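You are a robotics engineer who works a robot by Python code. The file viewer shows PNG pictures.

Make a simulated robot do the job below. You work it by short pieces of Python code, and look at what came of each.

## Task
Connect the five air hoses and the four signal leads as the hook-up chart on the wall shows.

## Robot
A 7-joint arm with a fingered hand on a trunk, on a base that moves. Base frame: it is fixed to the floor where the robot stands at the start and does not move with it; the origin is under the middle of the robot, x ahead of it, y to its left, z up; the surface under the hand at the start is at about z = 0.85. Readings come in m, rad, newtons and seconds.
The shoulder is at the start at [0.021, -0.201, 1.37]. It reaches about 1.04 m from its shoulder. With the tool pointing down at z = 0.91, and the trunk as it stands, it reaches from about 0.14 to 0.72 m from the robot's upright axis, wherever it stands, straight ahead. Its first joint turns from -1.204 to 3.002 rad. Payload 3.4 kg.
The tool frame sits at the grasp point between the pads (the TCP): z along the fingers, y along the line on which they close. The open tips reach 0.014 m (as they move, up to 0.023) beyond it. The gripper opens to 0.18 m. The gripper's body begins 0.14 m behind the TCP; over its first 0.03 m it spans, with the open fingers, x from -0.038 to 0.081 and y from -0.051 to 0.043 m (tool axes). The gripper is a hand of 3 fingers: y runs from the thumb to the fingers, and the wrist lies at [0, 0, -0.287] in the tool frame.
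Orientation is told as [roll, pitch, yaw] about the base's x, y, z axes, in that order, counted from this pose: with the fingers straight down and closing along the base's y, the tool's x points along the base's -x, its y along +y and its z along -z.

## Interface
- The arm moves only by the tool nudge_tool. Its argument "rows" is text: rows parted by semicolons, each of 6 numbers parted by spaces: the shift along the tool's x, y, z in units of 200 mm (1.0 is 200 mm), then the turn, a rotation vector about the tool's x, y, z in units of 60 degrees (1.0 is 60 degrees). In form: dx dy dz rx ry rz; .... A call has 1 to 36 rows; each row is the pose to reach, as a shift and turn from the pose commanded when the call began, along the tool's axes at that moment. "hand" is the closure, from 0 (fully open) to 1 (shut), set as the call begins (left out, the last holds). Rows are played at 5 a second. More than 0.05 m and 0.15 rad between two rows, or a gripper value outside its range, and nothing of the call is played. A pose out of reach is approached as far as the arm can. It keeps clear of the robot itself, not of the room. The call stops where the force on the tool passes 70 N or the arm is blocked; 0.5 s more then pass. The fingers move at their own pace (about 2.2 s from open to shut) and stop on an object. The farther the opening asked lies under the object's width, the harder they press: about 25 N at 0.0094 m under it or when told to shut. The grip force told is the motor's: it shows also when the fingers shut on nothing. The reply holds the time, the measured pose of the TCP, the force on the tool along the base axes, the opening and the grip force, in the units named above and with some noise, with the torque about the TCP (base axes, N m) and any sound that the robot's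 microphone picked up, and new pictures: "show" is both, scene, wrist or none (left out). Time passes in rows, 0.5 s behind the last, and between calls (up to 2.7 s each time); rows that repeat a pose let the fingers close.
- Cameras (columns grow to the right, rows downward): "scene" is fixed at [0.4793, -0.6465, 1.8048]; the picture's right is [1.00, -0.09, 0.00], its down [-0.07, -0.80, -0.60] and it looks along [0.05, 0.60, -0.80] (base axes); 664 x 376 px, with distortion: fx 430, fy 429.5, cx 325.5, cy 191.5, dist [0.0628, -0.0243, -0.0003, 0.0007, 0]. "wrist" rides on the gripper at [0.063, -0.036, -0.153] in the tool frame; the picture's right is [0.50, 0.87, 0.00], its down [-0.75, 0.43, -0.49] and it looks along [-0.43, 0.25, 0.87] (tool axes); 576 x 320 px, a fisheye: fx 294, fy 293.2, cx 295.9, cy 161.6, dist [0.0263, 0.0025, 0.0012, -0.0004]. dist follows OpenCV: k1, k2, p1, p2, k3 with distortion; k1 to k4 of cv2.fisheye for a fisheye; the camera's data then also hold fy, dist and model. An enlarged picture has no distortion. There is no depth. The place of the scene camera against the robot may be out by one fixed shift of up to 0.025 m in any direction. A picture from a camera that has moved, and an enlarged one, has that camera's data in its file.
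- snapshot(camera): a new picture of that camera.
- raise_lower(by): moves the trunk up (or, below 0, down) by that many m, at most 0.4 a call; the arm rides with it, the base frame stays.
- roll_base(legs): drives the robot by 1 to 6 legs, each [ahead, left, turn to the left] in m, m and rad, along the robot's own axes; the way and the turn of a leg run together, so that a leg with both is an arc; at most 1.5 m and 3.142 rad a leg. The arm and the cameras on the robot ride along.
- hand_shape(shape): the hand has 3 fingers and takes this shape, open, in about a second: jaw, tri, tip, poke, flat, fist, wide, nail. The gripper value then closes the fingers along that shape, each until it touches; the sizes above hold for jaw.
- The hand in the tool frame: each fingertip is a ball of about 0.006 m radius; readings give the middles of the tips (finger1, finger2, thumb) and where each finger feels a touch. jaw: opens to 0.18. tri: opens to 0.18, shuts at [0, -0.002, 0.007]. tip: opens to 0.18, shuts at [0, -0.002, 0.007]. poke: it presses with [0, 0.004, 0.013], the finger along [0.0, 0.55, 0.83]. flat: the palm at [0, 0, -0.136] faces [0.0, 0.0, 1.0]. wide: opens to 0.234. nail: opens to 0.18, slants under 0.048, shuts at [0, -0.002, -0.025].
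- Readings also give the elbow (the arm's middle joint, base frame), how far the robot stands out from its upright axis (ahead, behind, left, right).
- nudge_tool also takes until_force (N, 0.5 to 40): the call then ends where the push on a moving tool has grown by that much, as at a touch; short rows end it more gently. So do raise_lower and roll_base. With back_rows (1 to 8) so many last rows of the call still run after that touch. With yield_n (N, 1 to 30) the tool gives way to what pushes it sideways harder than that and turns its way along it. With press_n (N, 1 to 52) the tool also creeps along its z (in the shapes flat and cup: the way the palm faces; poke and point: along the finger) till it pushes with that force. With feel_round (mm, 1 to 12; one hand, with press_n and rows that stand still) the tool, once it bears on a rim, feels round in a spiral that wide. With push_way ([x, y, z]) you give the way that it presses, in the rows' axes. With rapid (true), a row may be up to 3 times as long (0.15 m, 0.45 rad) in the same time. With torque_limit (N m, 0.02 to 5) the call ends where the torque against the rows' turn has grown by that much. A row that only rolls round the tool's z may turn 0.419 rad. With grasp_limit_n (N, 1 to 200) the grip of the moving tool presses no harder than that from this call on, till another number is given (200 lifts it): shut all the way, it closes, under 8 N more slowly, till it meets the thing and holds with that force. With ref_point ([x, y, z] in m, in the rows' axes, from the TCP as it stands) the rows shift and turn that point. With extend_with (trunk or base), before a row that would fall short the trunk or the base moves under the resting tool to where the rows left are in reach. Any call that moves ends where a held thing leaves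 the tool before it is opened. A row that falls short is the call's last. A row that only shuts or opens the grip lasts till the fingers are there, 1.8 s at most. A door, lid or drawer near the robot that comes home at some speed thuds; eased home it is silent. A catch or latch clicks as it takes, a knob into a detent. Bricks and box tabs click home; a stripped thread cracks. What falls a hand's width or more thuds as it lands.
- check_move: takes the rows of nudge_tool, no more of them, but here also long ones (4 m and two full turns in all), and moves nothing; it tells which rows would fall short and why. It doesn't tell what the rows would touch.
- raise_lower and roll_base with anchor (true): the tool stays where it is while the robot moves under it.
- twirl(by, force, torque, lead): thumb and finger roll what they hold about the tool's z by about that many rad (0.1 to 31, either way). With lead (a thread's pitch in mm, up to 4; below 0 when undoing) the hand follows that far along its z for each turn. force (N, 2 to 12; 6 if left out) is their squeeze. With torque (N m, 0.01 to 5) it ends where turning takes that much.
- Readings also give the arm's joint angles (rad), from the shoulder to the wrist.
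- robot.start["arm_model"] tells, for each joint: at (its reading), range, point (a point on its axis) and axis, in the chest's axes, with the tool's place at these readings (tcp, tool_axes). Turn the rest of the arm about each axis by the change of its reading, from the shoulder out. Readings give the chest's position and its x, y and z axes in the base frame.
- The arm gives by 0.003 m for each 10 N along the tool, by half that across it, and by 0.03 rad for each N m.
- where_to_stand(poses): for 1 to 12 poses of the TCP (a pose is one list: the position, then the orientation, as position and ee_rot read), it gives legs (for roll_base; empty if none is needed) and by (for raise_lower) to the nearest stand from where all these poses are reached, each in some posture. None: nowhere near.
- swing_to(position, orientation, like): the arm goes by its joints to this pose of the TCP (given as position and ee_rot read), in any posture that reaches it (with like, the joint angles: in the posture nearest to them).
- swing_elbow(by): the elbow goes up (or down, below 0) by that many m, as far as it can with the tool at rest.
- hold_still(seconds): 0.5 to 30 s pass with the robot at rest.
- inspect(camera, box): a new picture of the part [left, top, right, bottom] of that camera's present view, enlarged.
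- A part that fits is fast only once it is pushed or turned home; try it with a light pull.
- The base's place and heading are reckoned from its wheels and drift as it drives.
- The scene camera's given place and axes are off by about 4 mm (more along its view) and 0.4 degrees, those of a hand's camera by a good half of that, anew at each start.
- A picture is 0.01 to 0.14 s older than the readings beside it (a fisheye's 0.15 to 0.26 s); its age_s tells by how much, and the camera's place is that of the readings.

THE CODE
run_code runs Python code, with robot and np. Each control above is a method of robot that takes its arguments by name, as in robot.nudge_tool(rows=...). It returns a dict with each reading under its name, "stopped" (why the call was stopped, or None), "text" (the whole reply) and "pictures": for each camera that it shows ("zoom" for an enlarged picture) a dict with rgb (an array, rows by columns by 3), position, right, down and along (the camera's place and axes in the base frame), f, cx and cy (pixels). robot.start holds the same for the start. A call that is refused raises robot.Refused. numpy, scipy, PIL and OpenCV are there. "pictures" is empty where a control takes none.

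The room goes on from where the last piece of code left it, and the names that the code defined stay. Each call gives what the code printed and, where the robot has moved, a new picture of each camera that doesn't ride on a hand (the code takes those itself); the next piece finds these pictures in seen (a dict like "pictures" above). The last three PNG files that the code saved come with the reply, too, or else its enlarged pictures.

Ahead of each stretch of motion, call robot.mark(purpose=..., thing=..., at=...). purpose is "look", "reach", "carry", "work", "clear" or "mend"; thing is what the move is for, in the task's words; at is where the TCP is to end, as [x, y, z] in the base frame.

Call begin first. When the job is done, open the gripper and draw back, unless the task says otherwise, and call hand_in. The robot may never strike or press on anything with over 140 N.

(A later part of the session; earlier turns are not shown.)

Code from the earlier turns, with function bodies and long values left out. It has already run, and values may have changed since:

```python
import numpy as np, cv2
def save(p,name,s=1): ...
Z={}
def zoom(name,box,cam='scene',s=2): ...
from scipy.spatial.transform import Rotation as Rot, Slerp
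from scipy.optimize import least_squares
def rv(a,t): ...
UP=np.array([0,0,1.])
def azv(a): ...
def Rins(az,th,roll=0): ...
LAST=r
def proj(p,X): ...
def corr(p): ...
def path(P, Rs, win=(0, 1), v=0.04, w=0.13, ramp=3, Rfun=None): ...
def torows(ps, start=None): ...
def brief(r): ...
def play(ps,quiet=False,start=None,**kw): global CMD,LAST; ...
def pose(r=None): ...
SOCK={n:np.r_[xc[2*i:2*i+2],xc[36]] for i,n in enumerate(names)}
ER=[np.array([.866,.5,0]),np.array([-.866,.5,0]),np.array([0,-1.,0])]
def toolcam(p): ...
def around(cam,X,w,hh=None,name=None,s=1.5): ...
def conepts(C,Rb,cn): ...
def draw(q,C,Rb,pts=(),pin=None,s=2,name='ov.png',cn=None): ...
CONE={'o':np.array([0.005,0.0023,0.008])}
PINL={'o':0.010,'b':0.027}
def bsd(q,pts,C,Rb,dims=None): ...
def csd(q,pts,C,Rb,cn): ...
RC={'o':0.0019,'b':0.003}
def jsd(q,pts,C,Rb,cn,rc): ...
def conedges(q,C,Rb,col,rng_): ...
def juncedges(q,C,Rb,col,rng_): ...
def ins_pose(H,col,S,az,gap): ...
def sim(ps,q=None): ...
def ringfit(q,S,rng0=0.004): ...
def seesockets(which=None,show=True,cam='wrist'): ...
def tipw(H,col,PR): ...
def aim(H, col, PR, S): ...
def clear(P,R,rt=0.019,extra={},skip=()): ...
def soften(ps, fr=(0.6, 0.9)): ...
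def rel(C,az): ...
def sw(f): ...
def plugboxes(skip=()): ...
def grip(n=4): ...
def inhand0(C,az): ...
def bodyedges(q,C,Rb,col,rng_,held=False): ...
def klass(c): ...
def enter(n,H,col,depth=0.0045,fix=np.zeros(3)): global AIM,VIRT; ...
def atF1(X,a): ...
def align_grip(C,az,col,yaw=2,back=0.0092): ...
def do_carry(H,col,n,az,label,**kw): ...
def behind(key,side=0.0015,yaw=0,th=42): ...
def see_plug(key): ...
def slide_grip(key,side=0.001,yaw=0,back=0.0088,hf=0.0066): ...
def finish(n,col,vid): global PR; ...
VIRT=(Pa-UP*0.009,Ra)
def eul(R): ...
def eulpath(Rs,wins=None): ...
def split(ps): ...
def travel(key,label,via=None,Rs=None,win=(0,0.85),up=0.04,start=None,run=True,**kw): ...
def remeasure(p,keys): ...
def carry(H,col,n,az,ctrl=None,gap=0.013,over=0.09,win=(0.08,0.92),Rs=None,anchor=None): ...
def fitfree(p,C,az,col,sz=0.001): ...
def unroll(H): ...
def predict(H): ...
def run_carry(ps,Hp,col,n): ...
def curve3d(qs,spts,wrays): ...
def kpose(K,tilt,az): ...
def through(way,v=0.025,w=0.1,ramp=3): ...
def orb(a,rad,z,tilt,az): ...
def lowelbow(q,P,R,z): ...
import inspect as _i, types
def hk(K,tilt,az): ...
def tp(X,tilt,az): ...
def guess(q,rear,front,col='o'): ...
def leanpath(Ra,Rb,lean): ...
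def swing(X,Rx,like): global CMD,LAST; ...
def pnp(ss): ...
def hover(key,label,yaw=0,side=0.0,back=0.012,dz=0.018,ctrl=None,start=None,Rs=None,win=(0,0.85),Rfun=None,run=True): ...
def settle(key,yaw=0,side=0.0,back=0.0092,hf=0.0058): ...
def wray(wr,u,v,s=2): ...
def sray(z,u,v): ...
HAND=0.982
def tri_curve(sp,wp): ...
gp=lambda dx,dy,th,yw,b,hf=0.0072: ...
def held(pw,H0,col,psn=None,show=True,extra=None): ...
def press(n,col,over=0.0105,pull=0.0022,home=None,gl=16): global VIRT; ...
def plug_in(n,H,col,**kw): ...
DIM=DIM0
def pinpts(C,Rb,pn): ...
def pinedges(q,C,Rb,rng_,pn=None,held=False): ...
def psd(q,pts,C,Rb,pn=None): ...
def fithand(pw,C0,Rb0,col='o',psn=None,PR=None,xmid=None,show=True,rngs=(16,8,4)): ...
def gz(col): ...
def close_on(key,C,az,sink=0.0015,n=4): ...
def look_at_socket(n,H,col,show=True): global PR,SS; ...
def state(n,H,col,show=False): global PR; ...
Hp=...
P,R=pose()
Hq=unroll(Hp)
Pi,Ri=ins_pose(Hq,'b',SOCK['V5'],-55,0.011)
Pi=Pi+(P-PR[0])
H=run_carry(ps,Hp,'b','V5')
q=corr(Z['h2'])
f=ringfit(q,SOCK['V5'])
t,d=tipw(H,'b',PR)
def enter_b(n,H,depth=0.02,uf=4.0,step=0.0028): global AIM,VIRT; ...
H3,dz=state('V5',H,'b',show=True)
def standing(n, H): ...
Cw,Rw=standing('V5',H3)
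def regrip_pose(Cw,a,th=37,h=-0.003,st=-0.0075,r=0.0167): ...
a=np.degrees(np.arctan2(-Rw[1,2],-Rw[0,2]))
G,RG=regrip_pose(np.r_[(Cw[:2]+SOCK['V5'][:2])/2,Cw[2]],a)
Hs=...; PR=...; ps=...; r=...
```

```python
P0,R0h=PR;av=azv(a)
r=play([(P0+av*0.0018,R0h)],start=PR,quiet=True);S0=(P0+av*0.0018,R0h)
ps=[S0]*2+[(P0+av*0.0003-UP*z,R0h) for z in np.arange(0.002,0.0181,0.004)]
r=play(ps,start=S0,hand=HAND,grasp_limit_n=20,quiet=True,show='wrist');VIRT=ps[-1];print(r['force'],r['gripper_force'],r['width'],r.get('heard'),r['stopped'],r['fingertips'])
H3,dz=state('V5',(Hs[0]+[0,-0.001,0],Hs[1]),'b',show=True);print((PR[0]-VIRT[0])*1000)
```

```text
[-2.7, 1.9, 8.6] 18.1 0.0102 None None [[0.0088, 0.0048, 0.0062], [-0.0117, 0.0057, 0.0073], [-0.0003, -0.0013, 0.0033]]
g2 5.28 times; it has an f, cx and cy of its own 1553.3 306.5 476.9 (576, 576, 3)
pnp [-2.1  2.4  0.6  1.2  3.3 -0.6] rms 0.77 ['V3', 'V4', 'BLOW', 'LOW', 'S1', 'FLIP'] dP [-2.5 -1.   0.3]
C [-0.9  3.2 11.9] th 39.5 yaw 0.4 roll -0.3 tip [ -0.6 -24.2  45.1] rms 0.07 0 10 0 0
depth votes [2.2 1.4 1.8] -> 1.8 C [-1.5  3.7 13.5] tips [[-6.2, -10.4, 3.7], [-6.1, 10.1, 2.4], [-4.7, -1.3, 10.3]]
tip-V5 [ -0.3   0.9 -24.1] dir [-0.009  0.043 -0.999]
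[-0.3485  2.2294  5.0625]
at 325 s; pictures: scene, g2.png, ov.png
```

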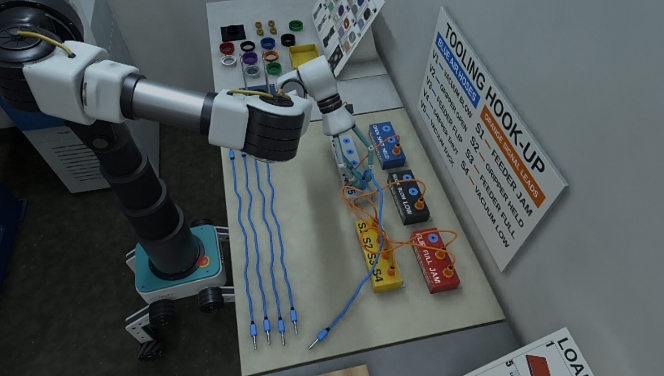

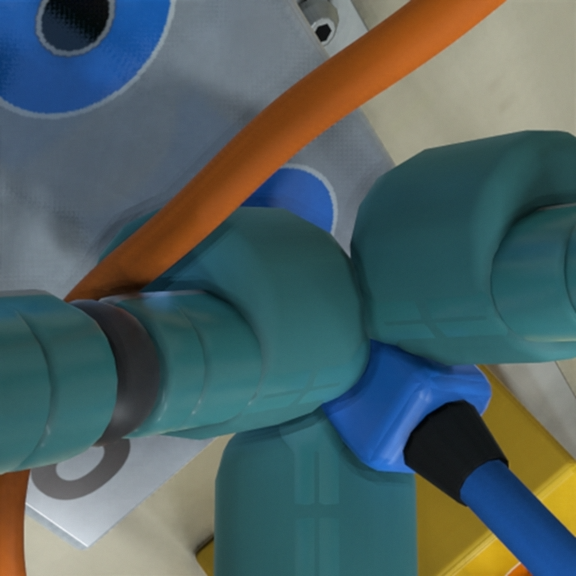

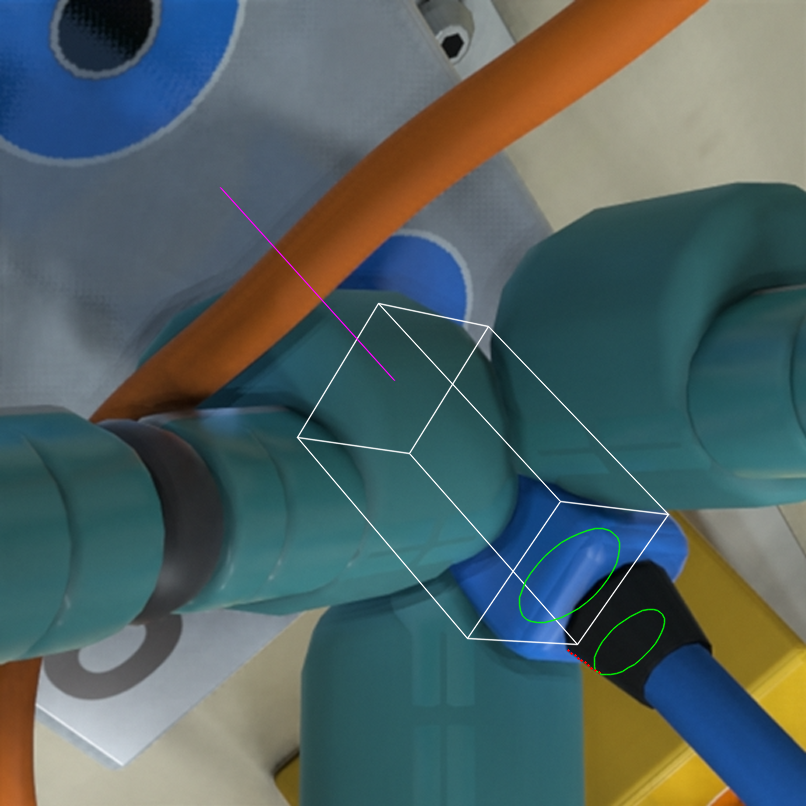

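```python
def cone_guess(pw,H,col):
    # move the guess so that its cone lies on the dark blob nearest to it
    q=toolcam(pw);rgb=cv2.GaussianBlur(pw['rgb'],(0,0),2).astype(int);m=((rgb.max(2)<60)&(rgb.max(2)-rgb.min(2)<20)).astype(np.uint8);m=cv2.morphologyEx(m,cv2.MORPH_OPEN,np.ones((9,9),np.uint8))
    C,Rb=H;c0=proj(q,conepts(C,Rb,CONE[col])).mean(0);n,lab,st,ce=cv2.connectedComponentsWithStats(m);A0=cv2.contourArea(cv2.convexHull(proj(q,conepts(C,Rb,CONE[col])).astype(np.float32)))
    ok=[i for i in range(1,n) if 0.45*A0<st[i,4]<1.5*A0 and np.linalg.norm(ce[i]-c0)<130]
    if not ok: return H
    i=min(ok,key=lambda i:np.linalg.norm(ce[i]-c0));base=proj(q,(C-Rb[:,0]*0.0155)[None])[0]
    s=least_squares(lambda x:np.r_[proj(q,(C+Rb@x-Rb[:,0]*0.0155)[None])[0]-ce[i],x/[0.006,0.0008,0.002]],np.zeros(3),x_scale=0.001);return C+Rb@s.x,Rb
def fit_in(pw,H,col,n=None,show=False):
    # plug with its pin in a socket: no pin edges, and the axis passes the socket's mouth
    H0=cone_guess(pw,H,col);qw=toolcam(pw);C,Rb=H0[0].copy(),H0[1].copy();St=PR[1].T@(SOCK[n]-PR[0]);up=PR[1].T@UP;T=np.array(LAST['fingertips']);cl=LAST['gripper_force']>3
    for rg in (16,8,4):
        bp=bodyedges(qw,C,Rb,col,rg,True);cp=conedges(qw,C,Rb,col,rg);jp=juncedges(qw,C,Rb,col,rg)
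        def res(x):
            R_=Rot.from_rotvec(x[3:6]*30).as_matrix()@Rb;dr=Rot.from_matrix(H0[1].T@R_).as_rotvec();c=x[:3]
            return np.concatenate([bsd(qw,bp,c,R_)/3,csd(qw,cp,c,R_,CONE[col])/3,jsd(qw,jp,c,R_,CONE[col],RC[col])/3,np.repeat(((St-c)@R_)[1:]/0.0005,4),np.repeat(np.cross(R_[:,0],up)/0.04,2),np.full(4,cl*((c-(T[0]+T[1])/2)@R_[:,1])/0.0006),np.full(4,dr[0]/0.09)])
        s=least_squares(res,np.r_[C,0,0,0],x_scale=0.001,loss='soft_l1');C=s.x[:3];Rb=Rot.from_rotvec(s.x[3:6]*30).as_matrix()@Rb
    t,d=tipw((C,Rb),col,PR);print('depth %.1f'%((SOCK[n]-t)[2]*1000),'body off',((PR[0]+PR[1]@C-SOCK[n])[:2]*1000).round(1),'dir',d.round(3),'tips',((T-C)@Rb*1000).round(1).tolist(),'rms %.2f'%np.std(s.fun),len(bp),len(cp),len(jp))
    if show: draw(qw,C,Rb,(bp,cp,jp),PINL[col],1.4,'ov.png',CONE[col])
    return (C,Rb),(SOCK[n]-t)[2]
zoom('g2',[250,90,355,195],'wrist',1.0);H3,dep=fit_in(Z['g2'],H3,'b','V5',True)
around('scene',SOCK['V5']+UP*0.02,60,name='h2',s=1.5)
```

```text
g2 5.33 times; it has an f, cx and cy of its own 1566.5 251.1 394.5 (576, 576, 3)
depth 18.0 body off [0.6 0.2] dir [-0.019 -0.016 -1.   ] tips [[-0.6, -9.3, 2.6], [0.4, 11.3, 1.7], [1.1, -0.4, 9.4]] rms 0.37 19 81 31
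at 325 s; pictures: g2.png, ov.png, h2.png
```

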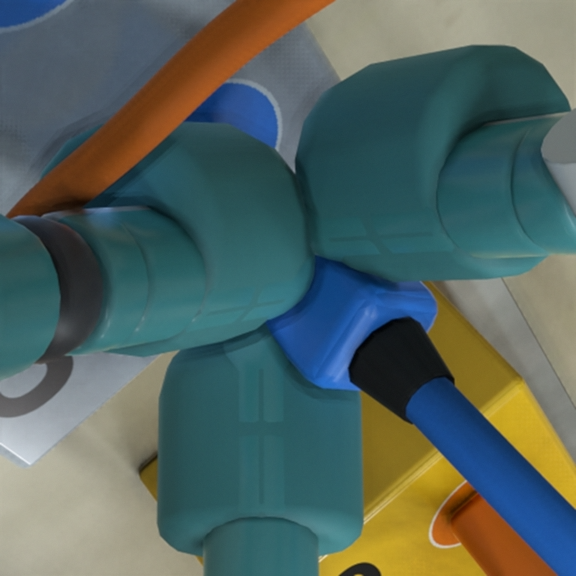

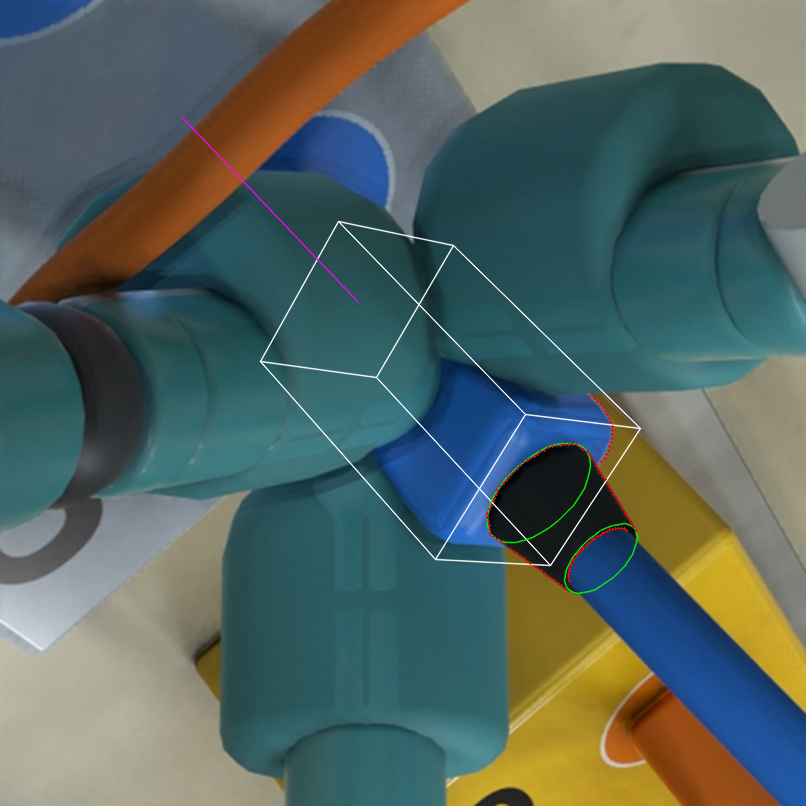

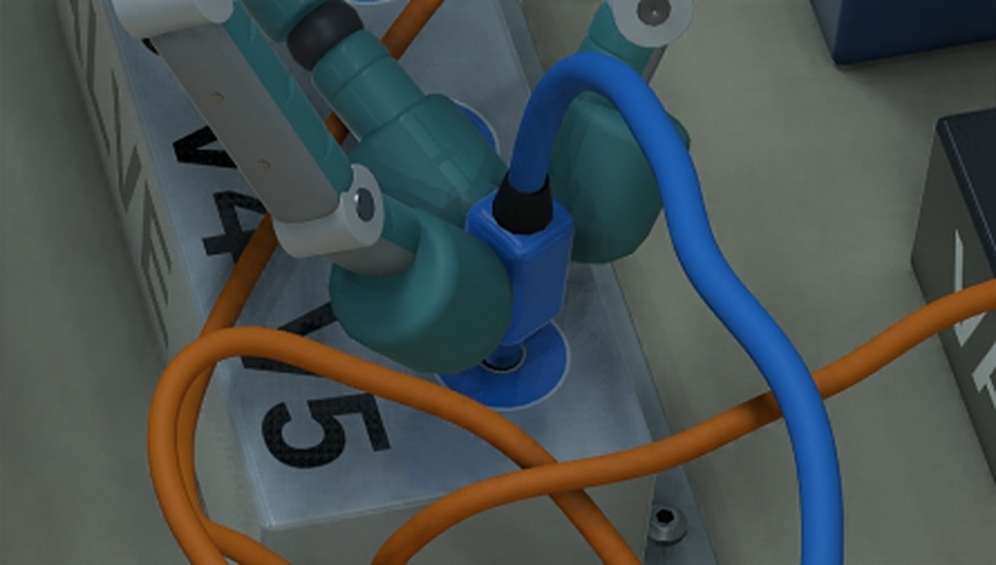

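```python
import types
from PIL import Image
w=robot.snapshot(camera='wrist')['pictures']['wrist']['rgb'];Image.fromarray(w).resize((1152,640),Image.LANCZOS).save('w.png')
s=robot.snapshot(camera='scene')['pictures']['scene']['rgb'];Image.fromarray(s).resize((1328,752),Image.LANCZOS).save('s.png')
zoom('g2',[250,90,355,195],'wrist',1.0)
```

```text
g2 5.33 times; it has an f, cx and cy of its own 1566.5 251.1 394.5 (576, 576, 3)
at 325 s; pictures: w.png, s.png, g2.png
```

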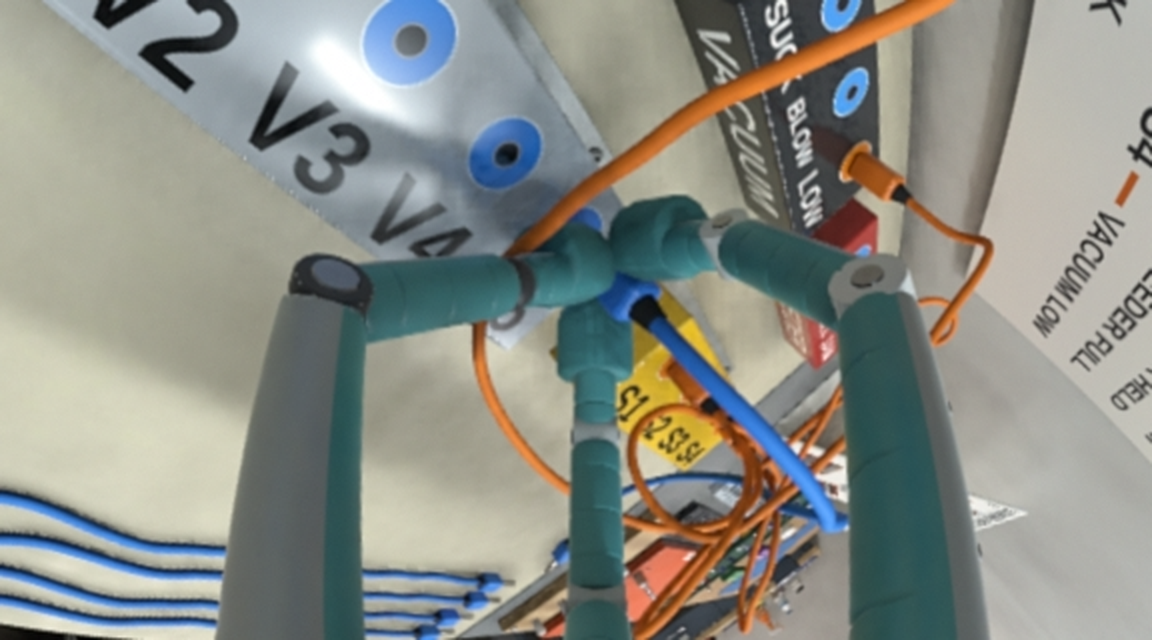

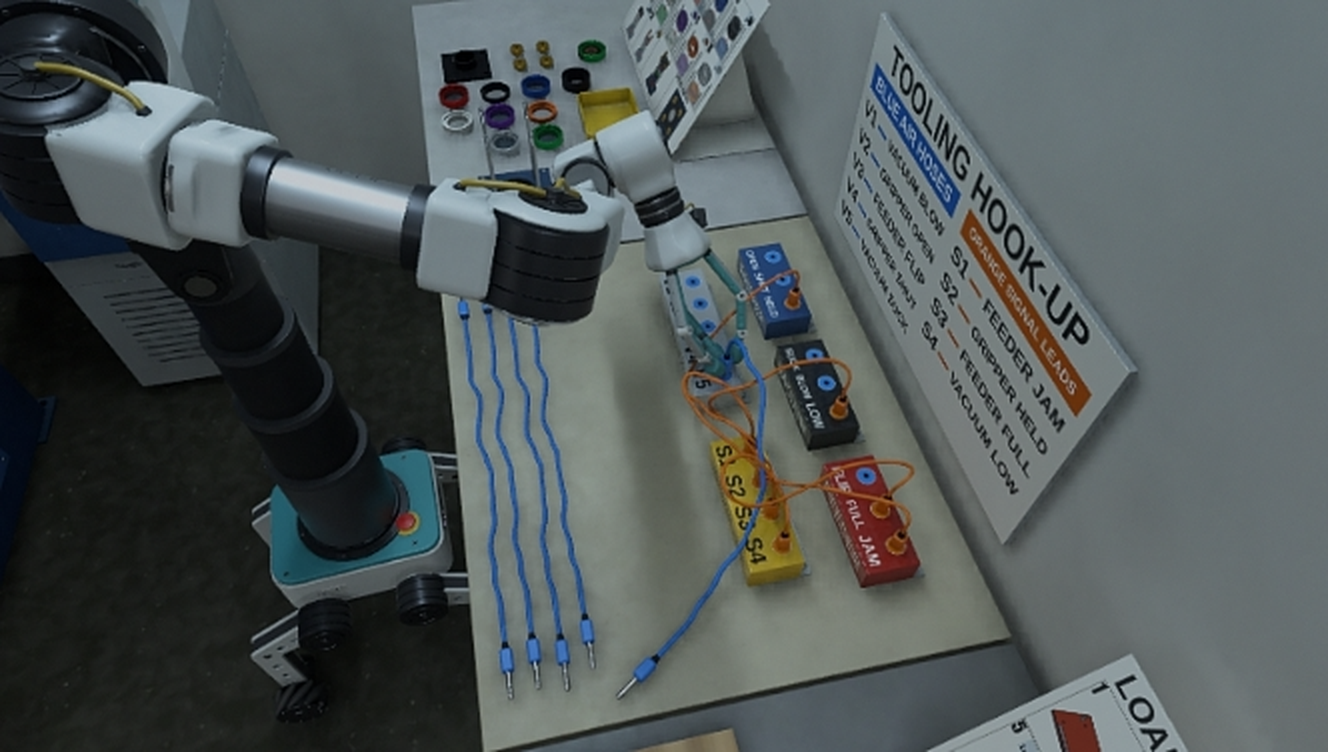

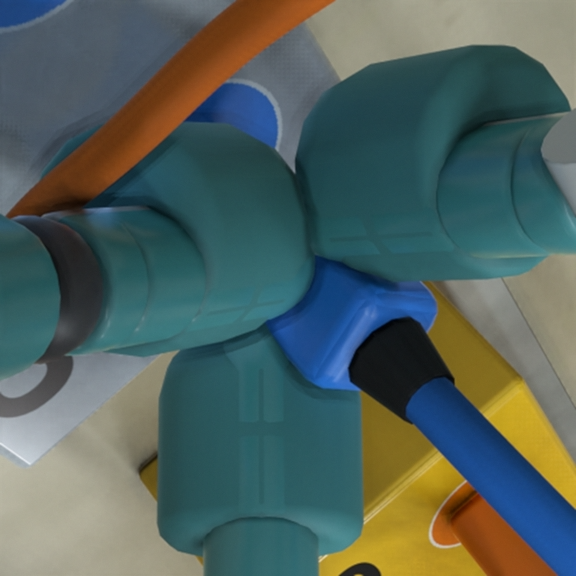

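```python
P0,R0v=VIRT
robot.mark(purpose='work',thing='air hose plug into V5',at=(PR[0]-UP*0.012).round(4).tolist())
ps=[(P0-UP*z,R0v) for z in np.arange(0.002,0.0161,0.002)]
r=play(ps,start=VIRT,quiet=True,show='wrist',grasp_limit_n=24,until_force=14)
brief(r);print(r['stopped'],r.get('heard'))
PR=pnp(seesockets(show=False));zoom('g2',[250,90,355,195],'wrist',1.0)
H2,dep=fit_in(Z['g2'],H,'b','V5',True)
print(PR[0])
```

```text
time: 327.1 | position: [0.6531, 0.0698, 0.9061] | ee_rot: [0.631, 0.003, -2.547] | force: [-5.8, 7.1, 1.4] | torque: [-0.04, -0.04, -0.01] | width: 0.0 | gripper_force: 5.6 | fingertips: [[-0.0082, -0.0157, -0.0016], [0.0019, -0.0062, 0.0029], [0.0008, 0.0129, -0.001]] | joint angles: [1.396, 0.471, -2.021, 1.738, 0.942, -1.618, 2.604] | joints allow a turn about the tool's z of: [1.745, -5.76] | stopped in row 6: the force on the tool changed by as much as was asked; the commanded pose now lies on the row's line, as far along as the tool got
stopped in row 6: the force on the tool changed by as much as was asked; the commanded pose now lies on the row's line, as far along as the tool got None
drop V4 21.2
drop SUCK 9.7
drop BLOW 7.4
drop S2 4.2
pnp [-0.5  0.8  0.2 -2.5  3.2  1.3] rms 1.15 ['V3', 'LOW', 'S1', 'FLIP'] dP [-0.3 -3.   0.8]
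g2 5.33 times; it has an f, cx and cy of its own 1566.5 251.1 394.5 (576, 576, 3)
depth 43.9 body off [-0.1 -0. ] dir [ 0.005  0.006 -1.   ] tips [[-9.9, 4.7, 34.6], [-11.8, -4.4, 23.4], [-26.4, -2.2, 10.5]] rms 0.54 0 0 0
[0.6525 0.0681 0.909 ]
at 329 s; pictures: scene, g2.png, ov.png
```

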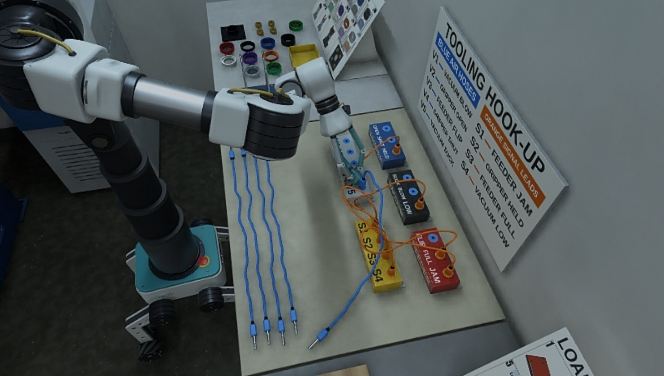

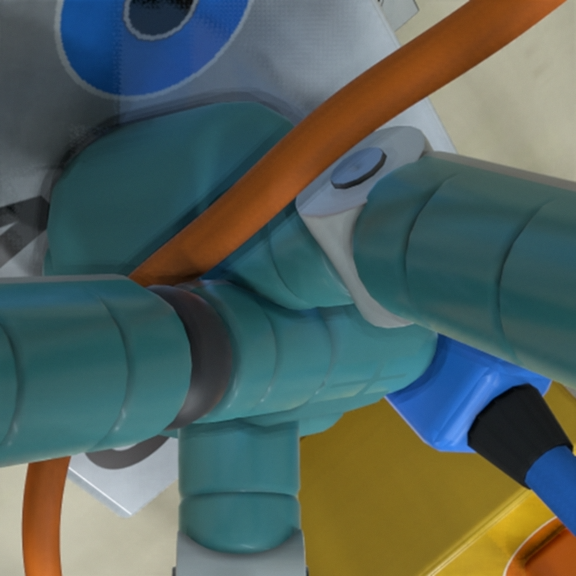

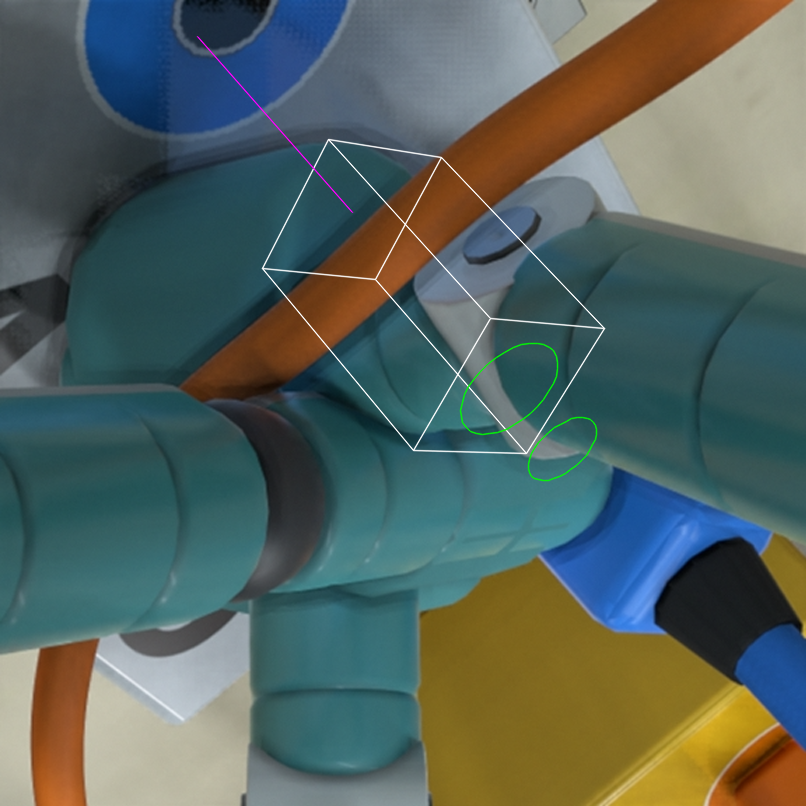

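```python
around('scene',SOCK['V5']+UP*0.015,70,name='h2',s=1.5)
zoom('g3',[230,60,400,230],'wrist',1.3)
print(CONE,RC,PINL,DIM,ER)
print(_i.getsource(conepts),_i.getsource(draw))
```

```text
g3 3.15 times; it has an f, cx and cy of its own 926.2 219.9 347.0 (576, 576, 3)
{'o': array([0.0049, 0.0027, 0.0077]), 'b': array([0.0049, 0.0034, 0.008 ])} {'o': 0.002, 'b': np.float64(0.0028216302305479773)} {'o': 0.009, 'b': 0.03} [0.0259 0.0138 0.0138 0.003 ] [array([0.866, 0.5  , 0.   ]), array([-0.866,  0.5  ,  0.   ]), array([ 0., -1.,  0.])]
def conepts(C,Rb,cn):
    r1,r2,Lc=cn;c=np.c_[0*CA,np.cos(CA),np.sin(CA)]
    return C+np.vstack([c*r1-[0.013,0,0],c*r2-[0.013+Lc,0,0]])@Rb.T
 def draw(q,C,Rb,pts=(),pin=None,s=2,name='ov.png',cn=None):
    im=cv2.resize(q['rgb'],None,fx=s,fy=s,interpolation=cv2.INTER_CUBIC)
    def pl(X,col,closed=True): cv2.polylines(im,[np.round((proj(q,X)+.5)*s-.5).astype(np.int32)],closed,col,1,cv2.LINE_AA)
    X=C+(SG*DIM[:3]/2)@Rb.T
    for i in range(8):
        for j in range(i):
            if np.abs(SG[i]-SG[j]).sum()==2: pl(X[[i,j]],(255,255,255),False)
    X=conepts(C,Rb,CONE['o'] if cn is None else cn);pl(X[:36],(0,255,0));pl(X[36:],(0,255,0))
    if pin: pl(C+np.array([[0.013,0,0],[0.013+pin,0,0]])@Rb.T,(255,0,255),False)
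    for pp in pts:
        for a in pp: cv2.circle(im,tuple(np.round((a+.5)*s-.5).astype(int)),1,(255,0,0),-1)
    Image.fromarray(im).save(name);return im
at 331 s; pictures: h2.png, g3.png
```

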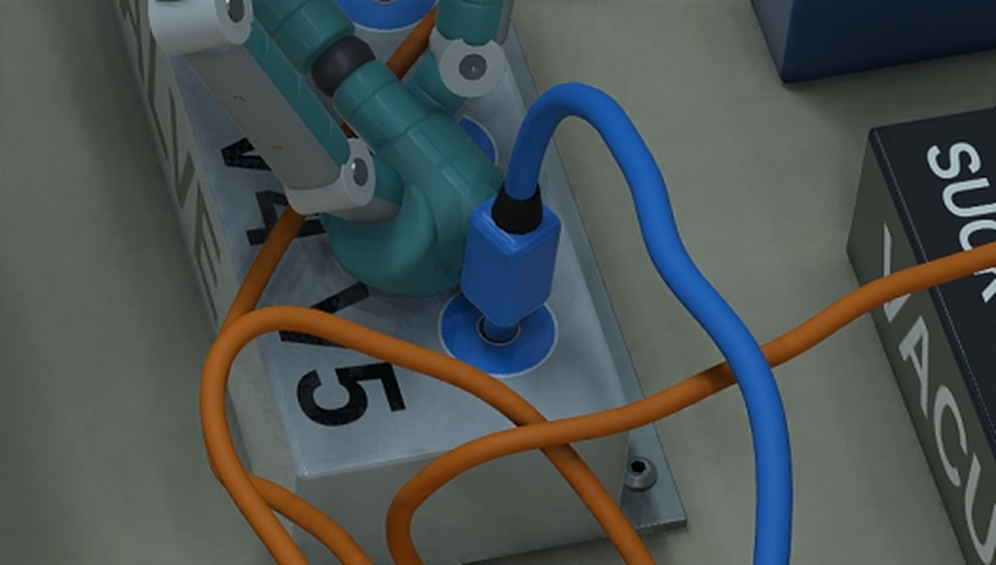

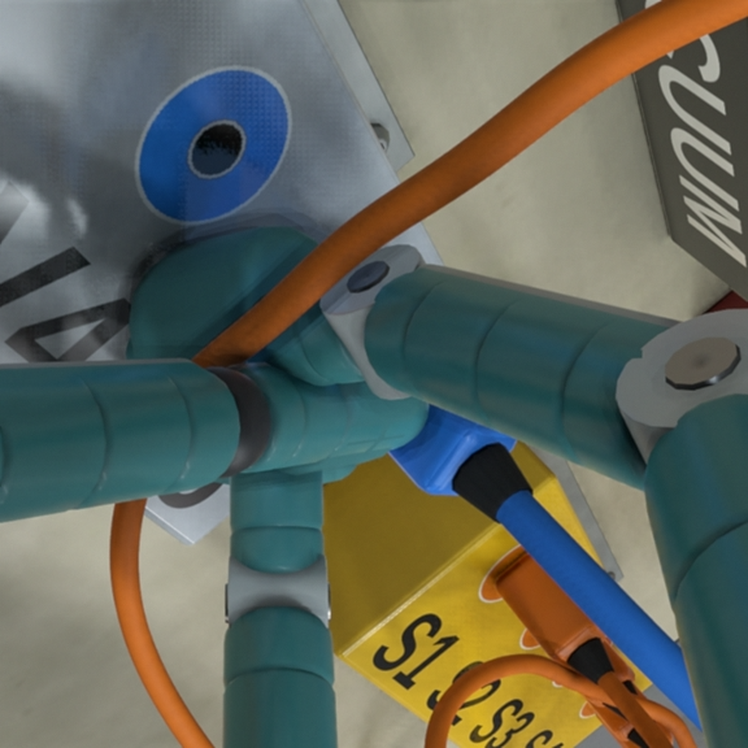

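```python
def standfit(p,n,col='b',q=None,gaps=(0,0.006,0.012,0.018),azs=(7,30,52,75),show=False,tilt=True):
    q=q or corr(p);best=None
    for g0 in gaps:
      for a0 in azs:
        C=SOCK[n]+UP*(0.013+g0);a_=azv(a0);Rb=np.c_[-UP,np.cross(-a_,-UP),-a_]
        for rg in (10,6,4):
            bp=bodyedges(q,C,Rb,col,rg);cp=conedges(q,C,Rb,col,rg);jp=juncedges(q,C,Rb,col,rg)
            if len(bp)+len(cp)<12: break
            def res(x):
                R_=rv(UP,x[3]*30)@Rb;C_=SOCK[n]+x[:3]
                return np.r_[bsd(q,bp,C_,R_),csd(q,cp,C_,R_,CONE[col]),jsd(q,jp,C_,R_,CONE[col],RC[col]),x[:2]/0.0001]
            s=least_squares(res,np.r_[C-SOCK[n],0],x_scale=0.001,loss='soft_l1');C=SOCK[n]+s.x[:3];Rb=rv(UP,s.x[3]*30)@Rb
        else:
            sc=(np.abs(s.fun)<1).sum()
            if best is None or sc>best[0]: best=(sc,C,Rb,(bp,cp,jp))
    if best is None: print(n,'not seen');return
    az=np.degrees(np.arctan2(-best[2][1,2],-best[2][0,2]))
    print(n,'gap under plug mm',round((best[1][2]-SOCK[n][2]-0.013)*1000,1),'xy',((best[1]-SOCK[n])[:2]*1000).round(1),'face az',round(az,1),'edge pts',best[0])
    if show: draw(q,best[1],best[2],best[3],None,1.5,'ov.png',CONE[col])
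    return best[1],best[2]
o=standfit(Z['h2'],'V5',show=True)
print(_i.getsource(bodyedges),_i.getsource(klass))
```

```text
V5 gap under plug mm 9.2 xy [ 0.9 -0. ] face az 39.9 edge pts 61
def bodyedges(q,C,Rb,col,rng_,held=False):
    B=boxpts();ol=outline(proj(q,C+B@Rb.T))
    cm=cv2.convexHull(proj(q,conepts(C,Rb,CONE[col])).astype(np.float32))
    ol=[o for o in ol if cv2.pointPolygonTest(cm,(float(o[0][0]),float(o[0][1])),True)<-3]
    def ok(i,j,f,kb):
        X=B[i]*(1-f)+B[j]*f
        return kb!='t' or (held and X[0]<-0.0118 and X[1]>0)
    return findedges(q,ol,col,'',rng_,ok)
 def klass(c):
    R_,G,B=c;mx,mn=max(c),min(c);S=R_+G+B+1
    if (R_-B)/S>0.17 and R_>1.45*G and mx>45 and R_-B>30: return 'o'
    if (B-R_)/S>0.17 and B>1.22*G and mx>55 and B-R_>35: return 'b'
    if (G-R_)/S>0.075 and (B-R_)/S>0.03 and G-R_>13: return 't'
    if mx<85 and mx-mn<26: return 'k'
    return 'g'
at 331 s; pictures: ov.png
```

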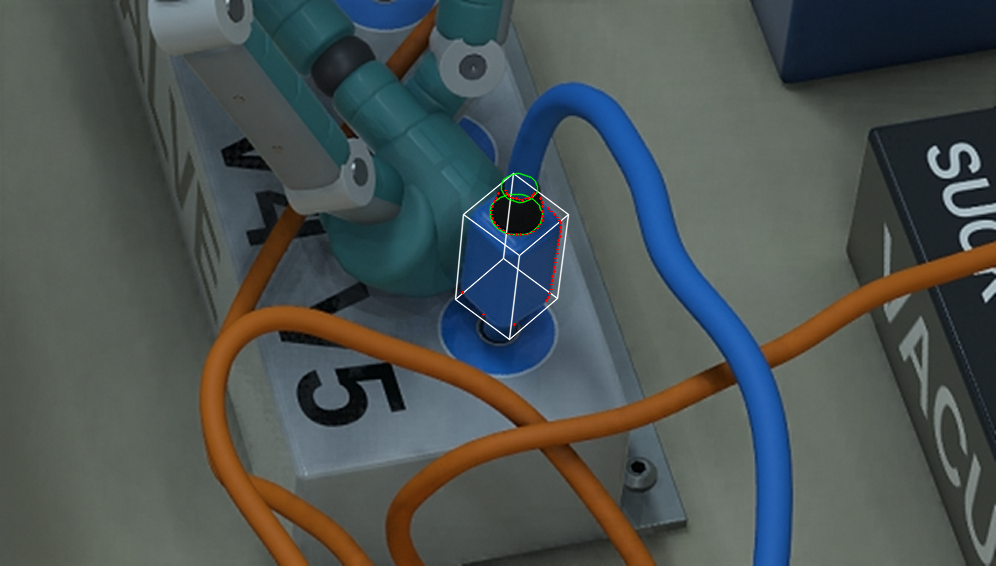

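```python
def neck_pose(n,gap,a,tilt=12,above=0.0075):
    R=Rins(a,tilt);X=SOCK[n]+UP*(gap+0.026+above);return X-R@np.array([0,0,0.006]),R
Pn,Rn=neck_pose('V5',0.0105,-56,10)
P0,R0v=PR
ps=[(P0,R0v),(P0+UP*0.001,R0v)]+path([P0+UP*0.001,P0+UP*0.024,Pn+UP*0.002-azv(-56)*0.008,Pn],[R0v,Rn],win=(0.1,1),v=0.012,w=0.1,ramp=2)
ps=soften(ps,(0.85,))
print(len(ps),robot.check_move(rows=torows(ps,PR)[0])['text']);s_=sim(ps);print(s_[[0,-1]].round(2),[clear(*x,0.018) for x in ps])
if s_[:,5].max()<-0.25:
    robot.mark(purpose='mend',thing='air hose plug in V5',at=Pn.round(4).tolist())
    r=play(ps,start=PR,hand=0.875,show='wrist');save(r['pictures']['wrist'],'w.png',1.5)
    PR=pnp(seesockets(show=False));zoom('g2',[240,85,360,205],'wrist',1.2);around('scene',SOCK['V5']+UP*0.025,80,name='h2',s=1.5)
```

```text
10 every row is in reach
fingertips at the last pose, as now bent (base frame): [[0.651, 0.058, 0.936], [0.666, 0.054, 0.933], [0.674, 0.038, 0.94]]
[[ 1.4   0.49 -2.02  1.74  0.94 -1.61  2.6   0.    0.45 -0.11  1.3 ]
 [ 1.45  0.73 -1.82  1.74  1.28 -1.37  2.23  0.    0.43 -0.19  1.33]] [(np.float64(-6.0), 'V'), (np.float64(-5.0), 'V'), (np.float64(0.6), 'V'), (np.float64(12.0), 'V'), (np.float64(19.6), 'V'), (np.float64(24.8), 'V'), (np.float64(29.1), 'V'), (np.float64(32.5), 'V'), (np.float64(33.1), 'V'), (np.float64(33.2), 'V')]
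time: 337.4 | position: [0.6665, 0.0493, 0.9384] | ee_rot: [0.176, 0.0, -2.552] | force: [0.1, 0.7, -0.3] | torque: [0.03, -0.02, 0.03] | width: 0.0236 | gripper_force: 0.0 | fingertips: [[0.0147, 0.0094, 0.0072], [-0.0154, 0.0078, 0.0067], [0.0006, -0.0178, 0.0072]] | joint angles: [1.445, 0.714, -1.805, 1.735, 1.271, -1.384, 2.244] | joints allow a turn about the tool's z of: [0.698, -5.236]
  n 10 err [ 3.4049 -1.9282 -3.3006] [ 0.0493 -0.0048 -0.1908] stopped None
pnp [-2.3  1.8 -0.1 -3.1  8.5  2.8] rms 1.17 ['V4', 'SUCK', 'BLOW', 'LOW', 'S1'] dP [-1.7 -1.3  1.2]
g2 4.64 times; it has an f, cx and cy of its own 1362.8 267.7 369.1 (576, 576, 3)
at 337 s; pictures: scene, w.png, g2.png, h2.png
```

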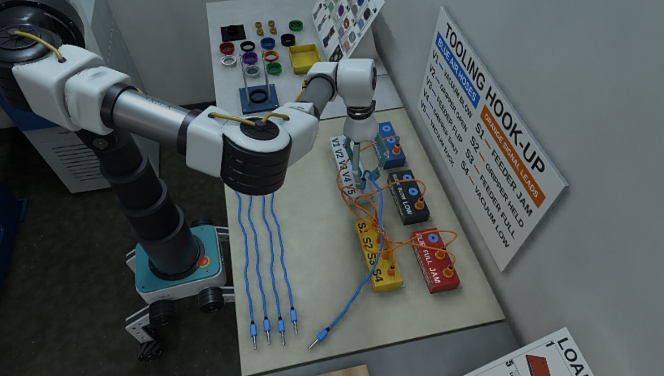

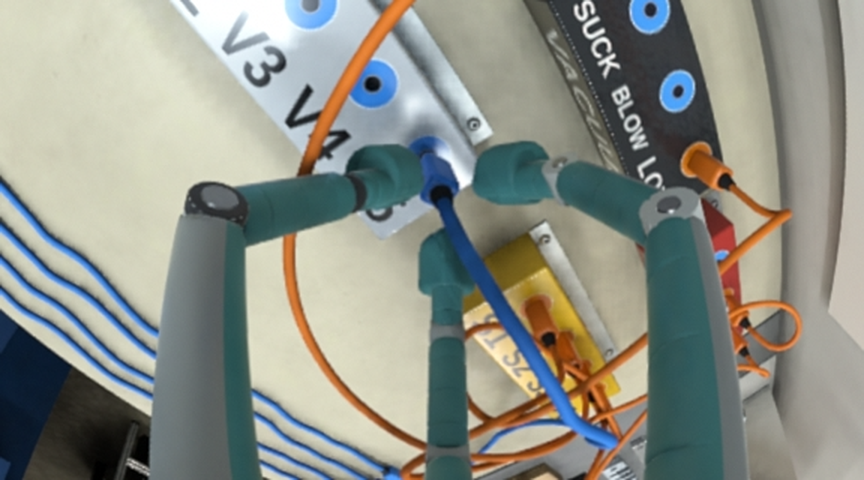

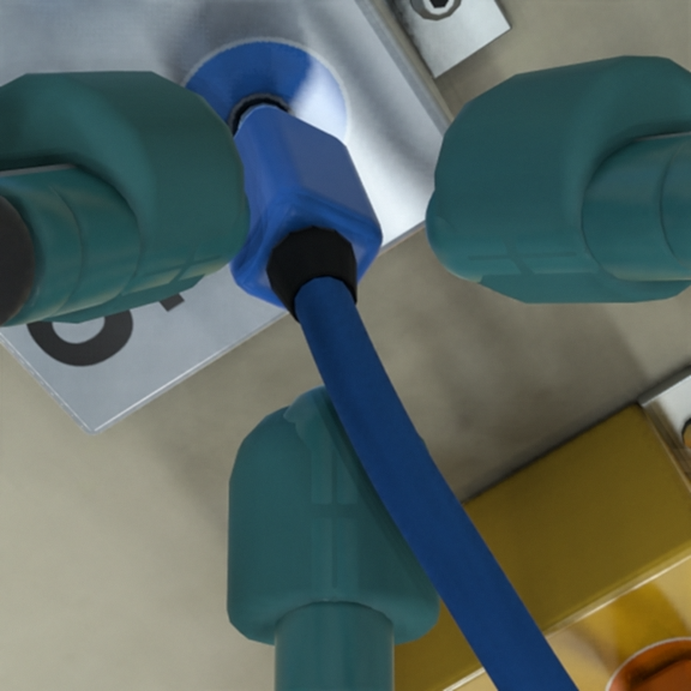

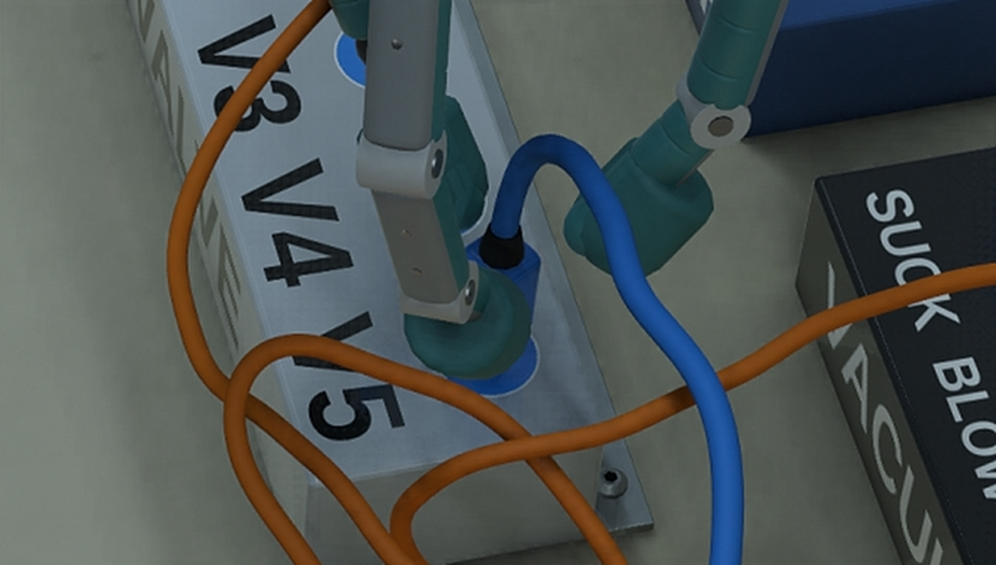

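```python
def standH(n,gap,faz):
    a_=azv(faz);Rw=np.c_[-UP,np.cross(-a_,-UP),-a_];return PR[1].T@(SOCK[n]+UP*(0.013+gap)-PR[0]),PR[1].T@Rw
H2,dep=fit_in(Z['g2'],standH('V5',0.0105,-52),'b','V5',True)
neck=H2[0]-H2[1][:,0]*0.013;print('shoulder centre in tool',(neck*1000).round(1),PR[0],Pn)
```

```text
depth 18.8 body off [ 0.4 -0.4] dir [-0.013  0.017 -1.   ] tips [[-18.6, -14.0, -12.3], [-18.7, 16.0, -10.3], [-13.0, -0.3, 14.5]] rms 0.33 98 62 28
shoulder centre in tool [ 0.5 -3.6 10.2] [0.6649 0.0487 0.9398] [0.6632 0.0519 0.9418]
at 337 s; pictures: ov.png
```

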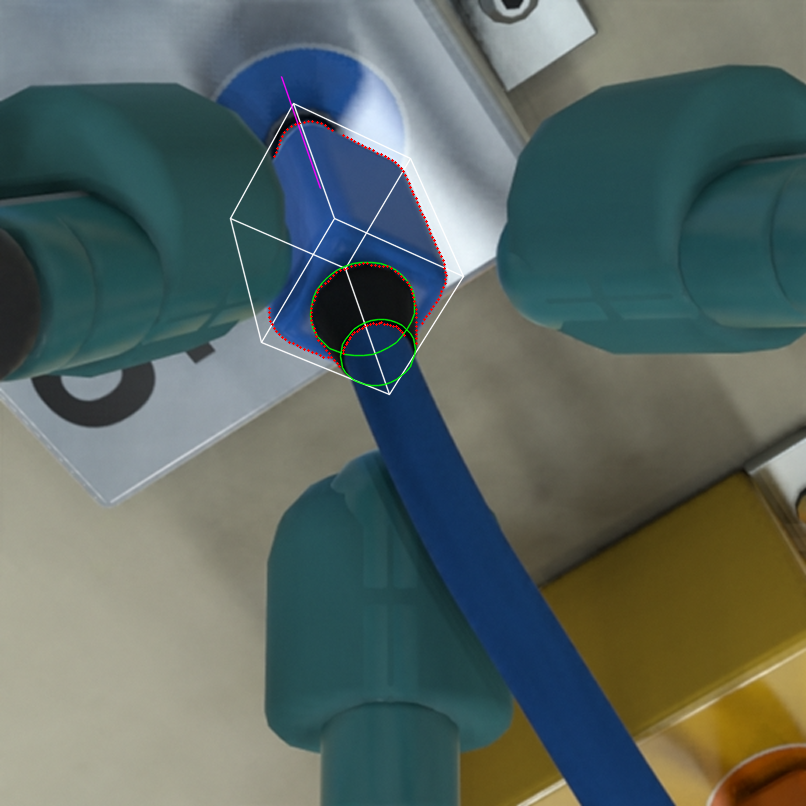

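```python
d=PR[1]@(neck-np.array([0,-0.0012,0.015]));P1=PR[0]+d;R1=PR[1]
robot.mark(purpose='reach',thing='neck of the air hose plug in V5',at=P1.round(4).tolist())
r=play([(PR[0]+d*0.7,R1),(P1,R1)],start=PR,quiet=True)
r=play([(P1,R1),(P1-UP*0.001,R1),(P1-UP*0.002,R1),(P1-UP*0.002,R1)],start=(P1,R1),hand=0.982,grasp_limit_n=14,show='wrist',quiet=True);brief(r)
VIRT=(P1-UP*0.002,R1)
PR=pnp(seesockets(show=False));zoom('g2',[250,95,350,195],'wrist',1.2);around('scene',SOCK['V5']+UP*0.025,80,name='h2',s=1.5)
```

```text
time: 339.9 | position: [0.6649, 0.0537, 0.9427] | ee_rot: [0.175, 0.002, -2.552] | force: [-0.4, -0.4, 2.9] | torque: [0.01, 0.01, 0.02] | width: 0.0033 | gripper_force: 13.9 | fingertips: [[0.0068, 0.0035, 0.0072], [-0.0088, 0.004, 0.0066], [-0.0001, -0.0077, 0.0066]] | touch: [[0.0021, 0.0018, 0.0085], [-0.004, 0.0029, 0.009], [-0.0012, -0.0029, 0.0082]] | joint angles: [1.449, 0.712, -1.799, 1.74, 1.274, -1.391, 2.248] | joints allow a turn about the tool's z of: [0.698, -5.236]
pnp [-3.3  2.   2.   0.7  5.7 -0.7] rms 0.54 ['V3', 'V4', 'V5', 'SUCK', 'BLOW', 'LOW', 'S1', 'S2', 'S3', 'S4', 'FLIP', 'FULL'] dP [-3.2 -1.4 -0.9]
g2 5.61 times; it has an f, cx and cy of its own 1650.8 263.9 384.8 (576, 576, 3)
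at 340 s; pictures: scene, g2.png, h2.png
```

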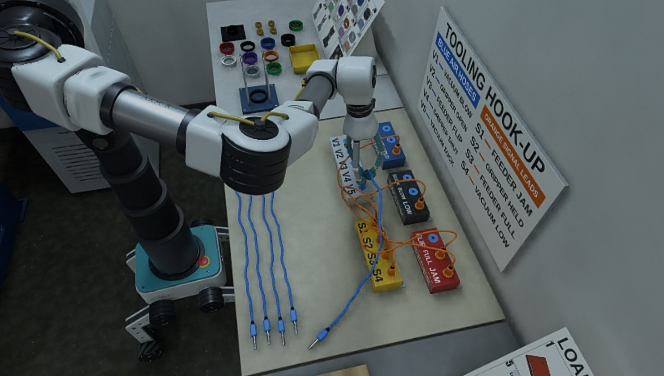

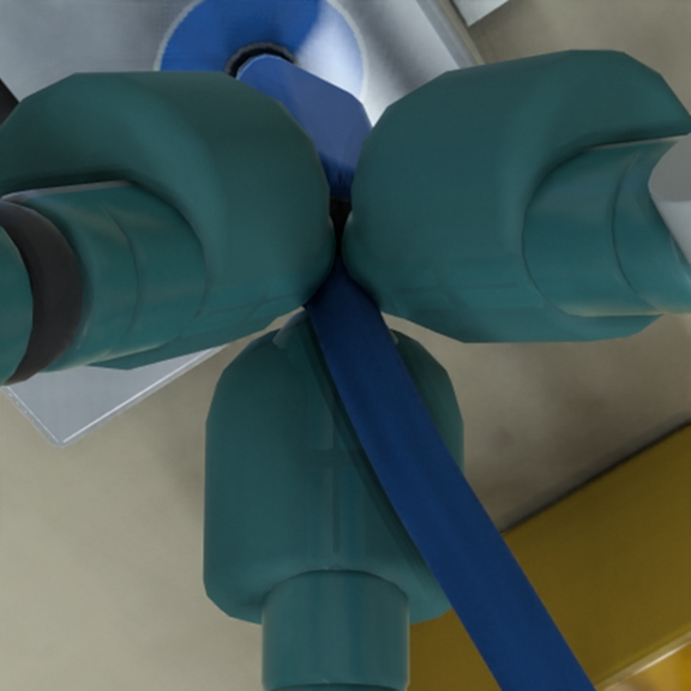

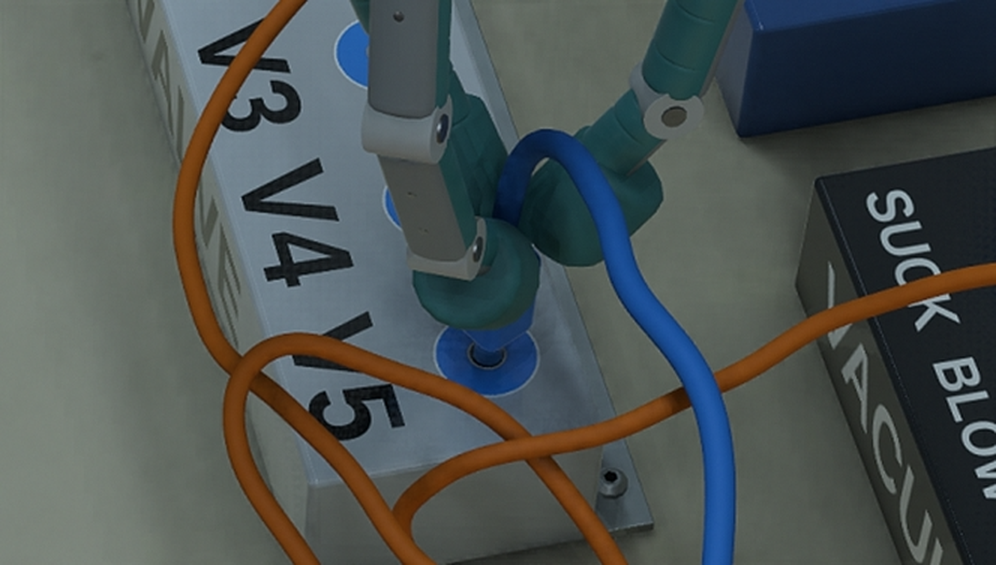

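```python
P0,R0v=VIRT;z0=PR[0][2]
robot.mark(purpose='work',thing='air hose plug into V5',at=(PR[0]-UP*0.013).round(4).tolist())
ps=[(P0-UP*z,R0v) for z in np.arange(0.002,0.0201,0.002)]
r=play(ps,start=VIRT,quiet=True,show='wrist',grasp_limit_n=16,until_force=28)
brief(r);print(r['stopped'],r.get('heard'))
PR=pnp(seesockets(show=False));print('went down',(z0-PR[0][2])*1000);zoom('g2',[250,95,350,195],'wrist',1.2);around('scene',SOCK['V5']+UP*0.025,80,name='h2',s=1.5)
```

```text
time: 342.2 | position: [0.6665, 0.0547, 0.9299] | ee_rot: [0.175, 0.007, -2.552] | force: [-2.6, 0.8, 16.9] | torque: [0.01, 0.05, -0.04] | width: 0.0042 | gripper_force: 16.0 | fingertips: [[0.0061, 0.0022, 0.0076], [-0.008, 0.0054, 0.0072], [-0.0002, -0.0076, 0.0058]] | touch: [[0.0021, 0.0014, 0.0071], [-0.0044, 0.003, 0.0073], [0.0008, -0.0043, 0.009]] | joint angles: [1.422, 0.703, -1.801, 1.717, 1.253, -1.37, 2.244] | joints allow a turn about the tool's z of: [0.698, -5.236] | heard: snap
None snap
pnp [-2.2  2.3 -0.4  1.   6.9 -0.7] rms 0.58 ['V3', 'V4', 'SUCK', 'BLOW', 'LOW', 'S1', 'S2', 'S3', 'FLIP', 'FULL'] dP [-1.8 -0.8  1.3]
went down 12.549908045120684
g2 5.61 times; it has an f, cx and cy of its own 1650.8 263.9 384.8 (576, 576, 3)
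at 342 s; pictures: scene, g2.png, h2.png
```

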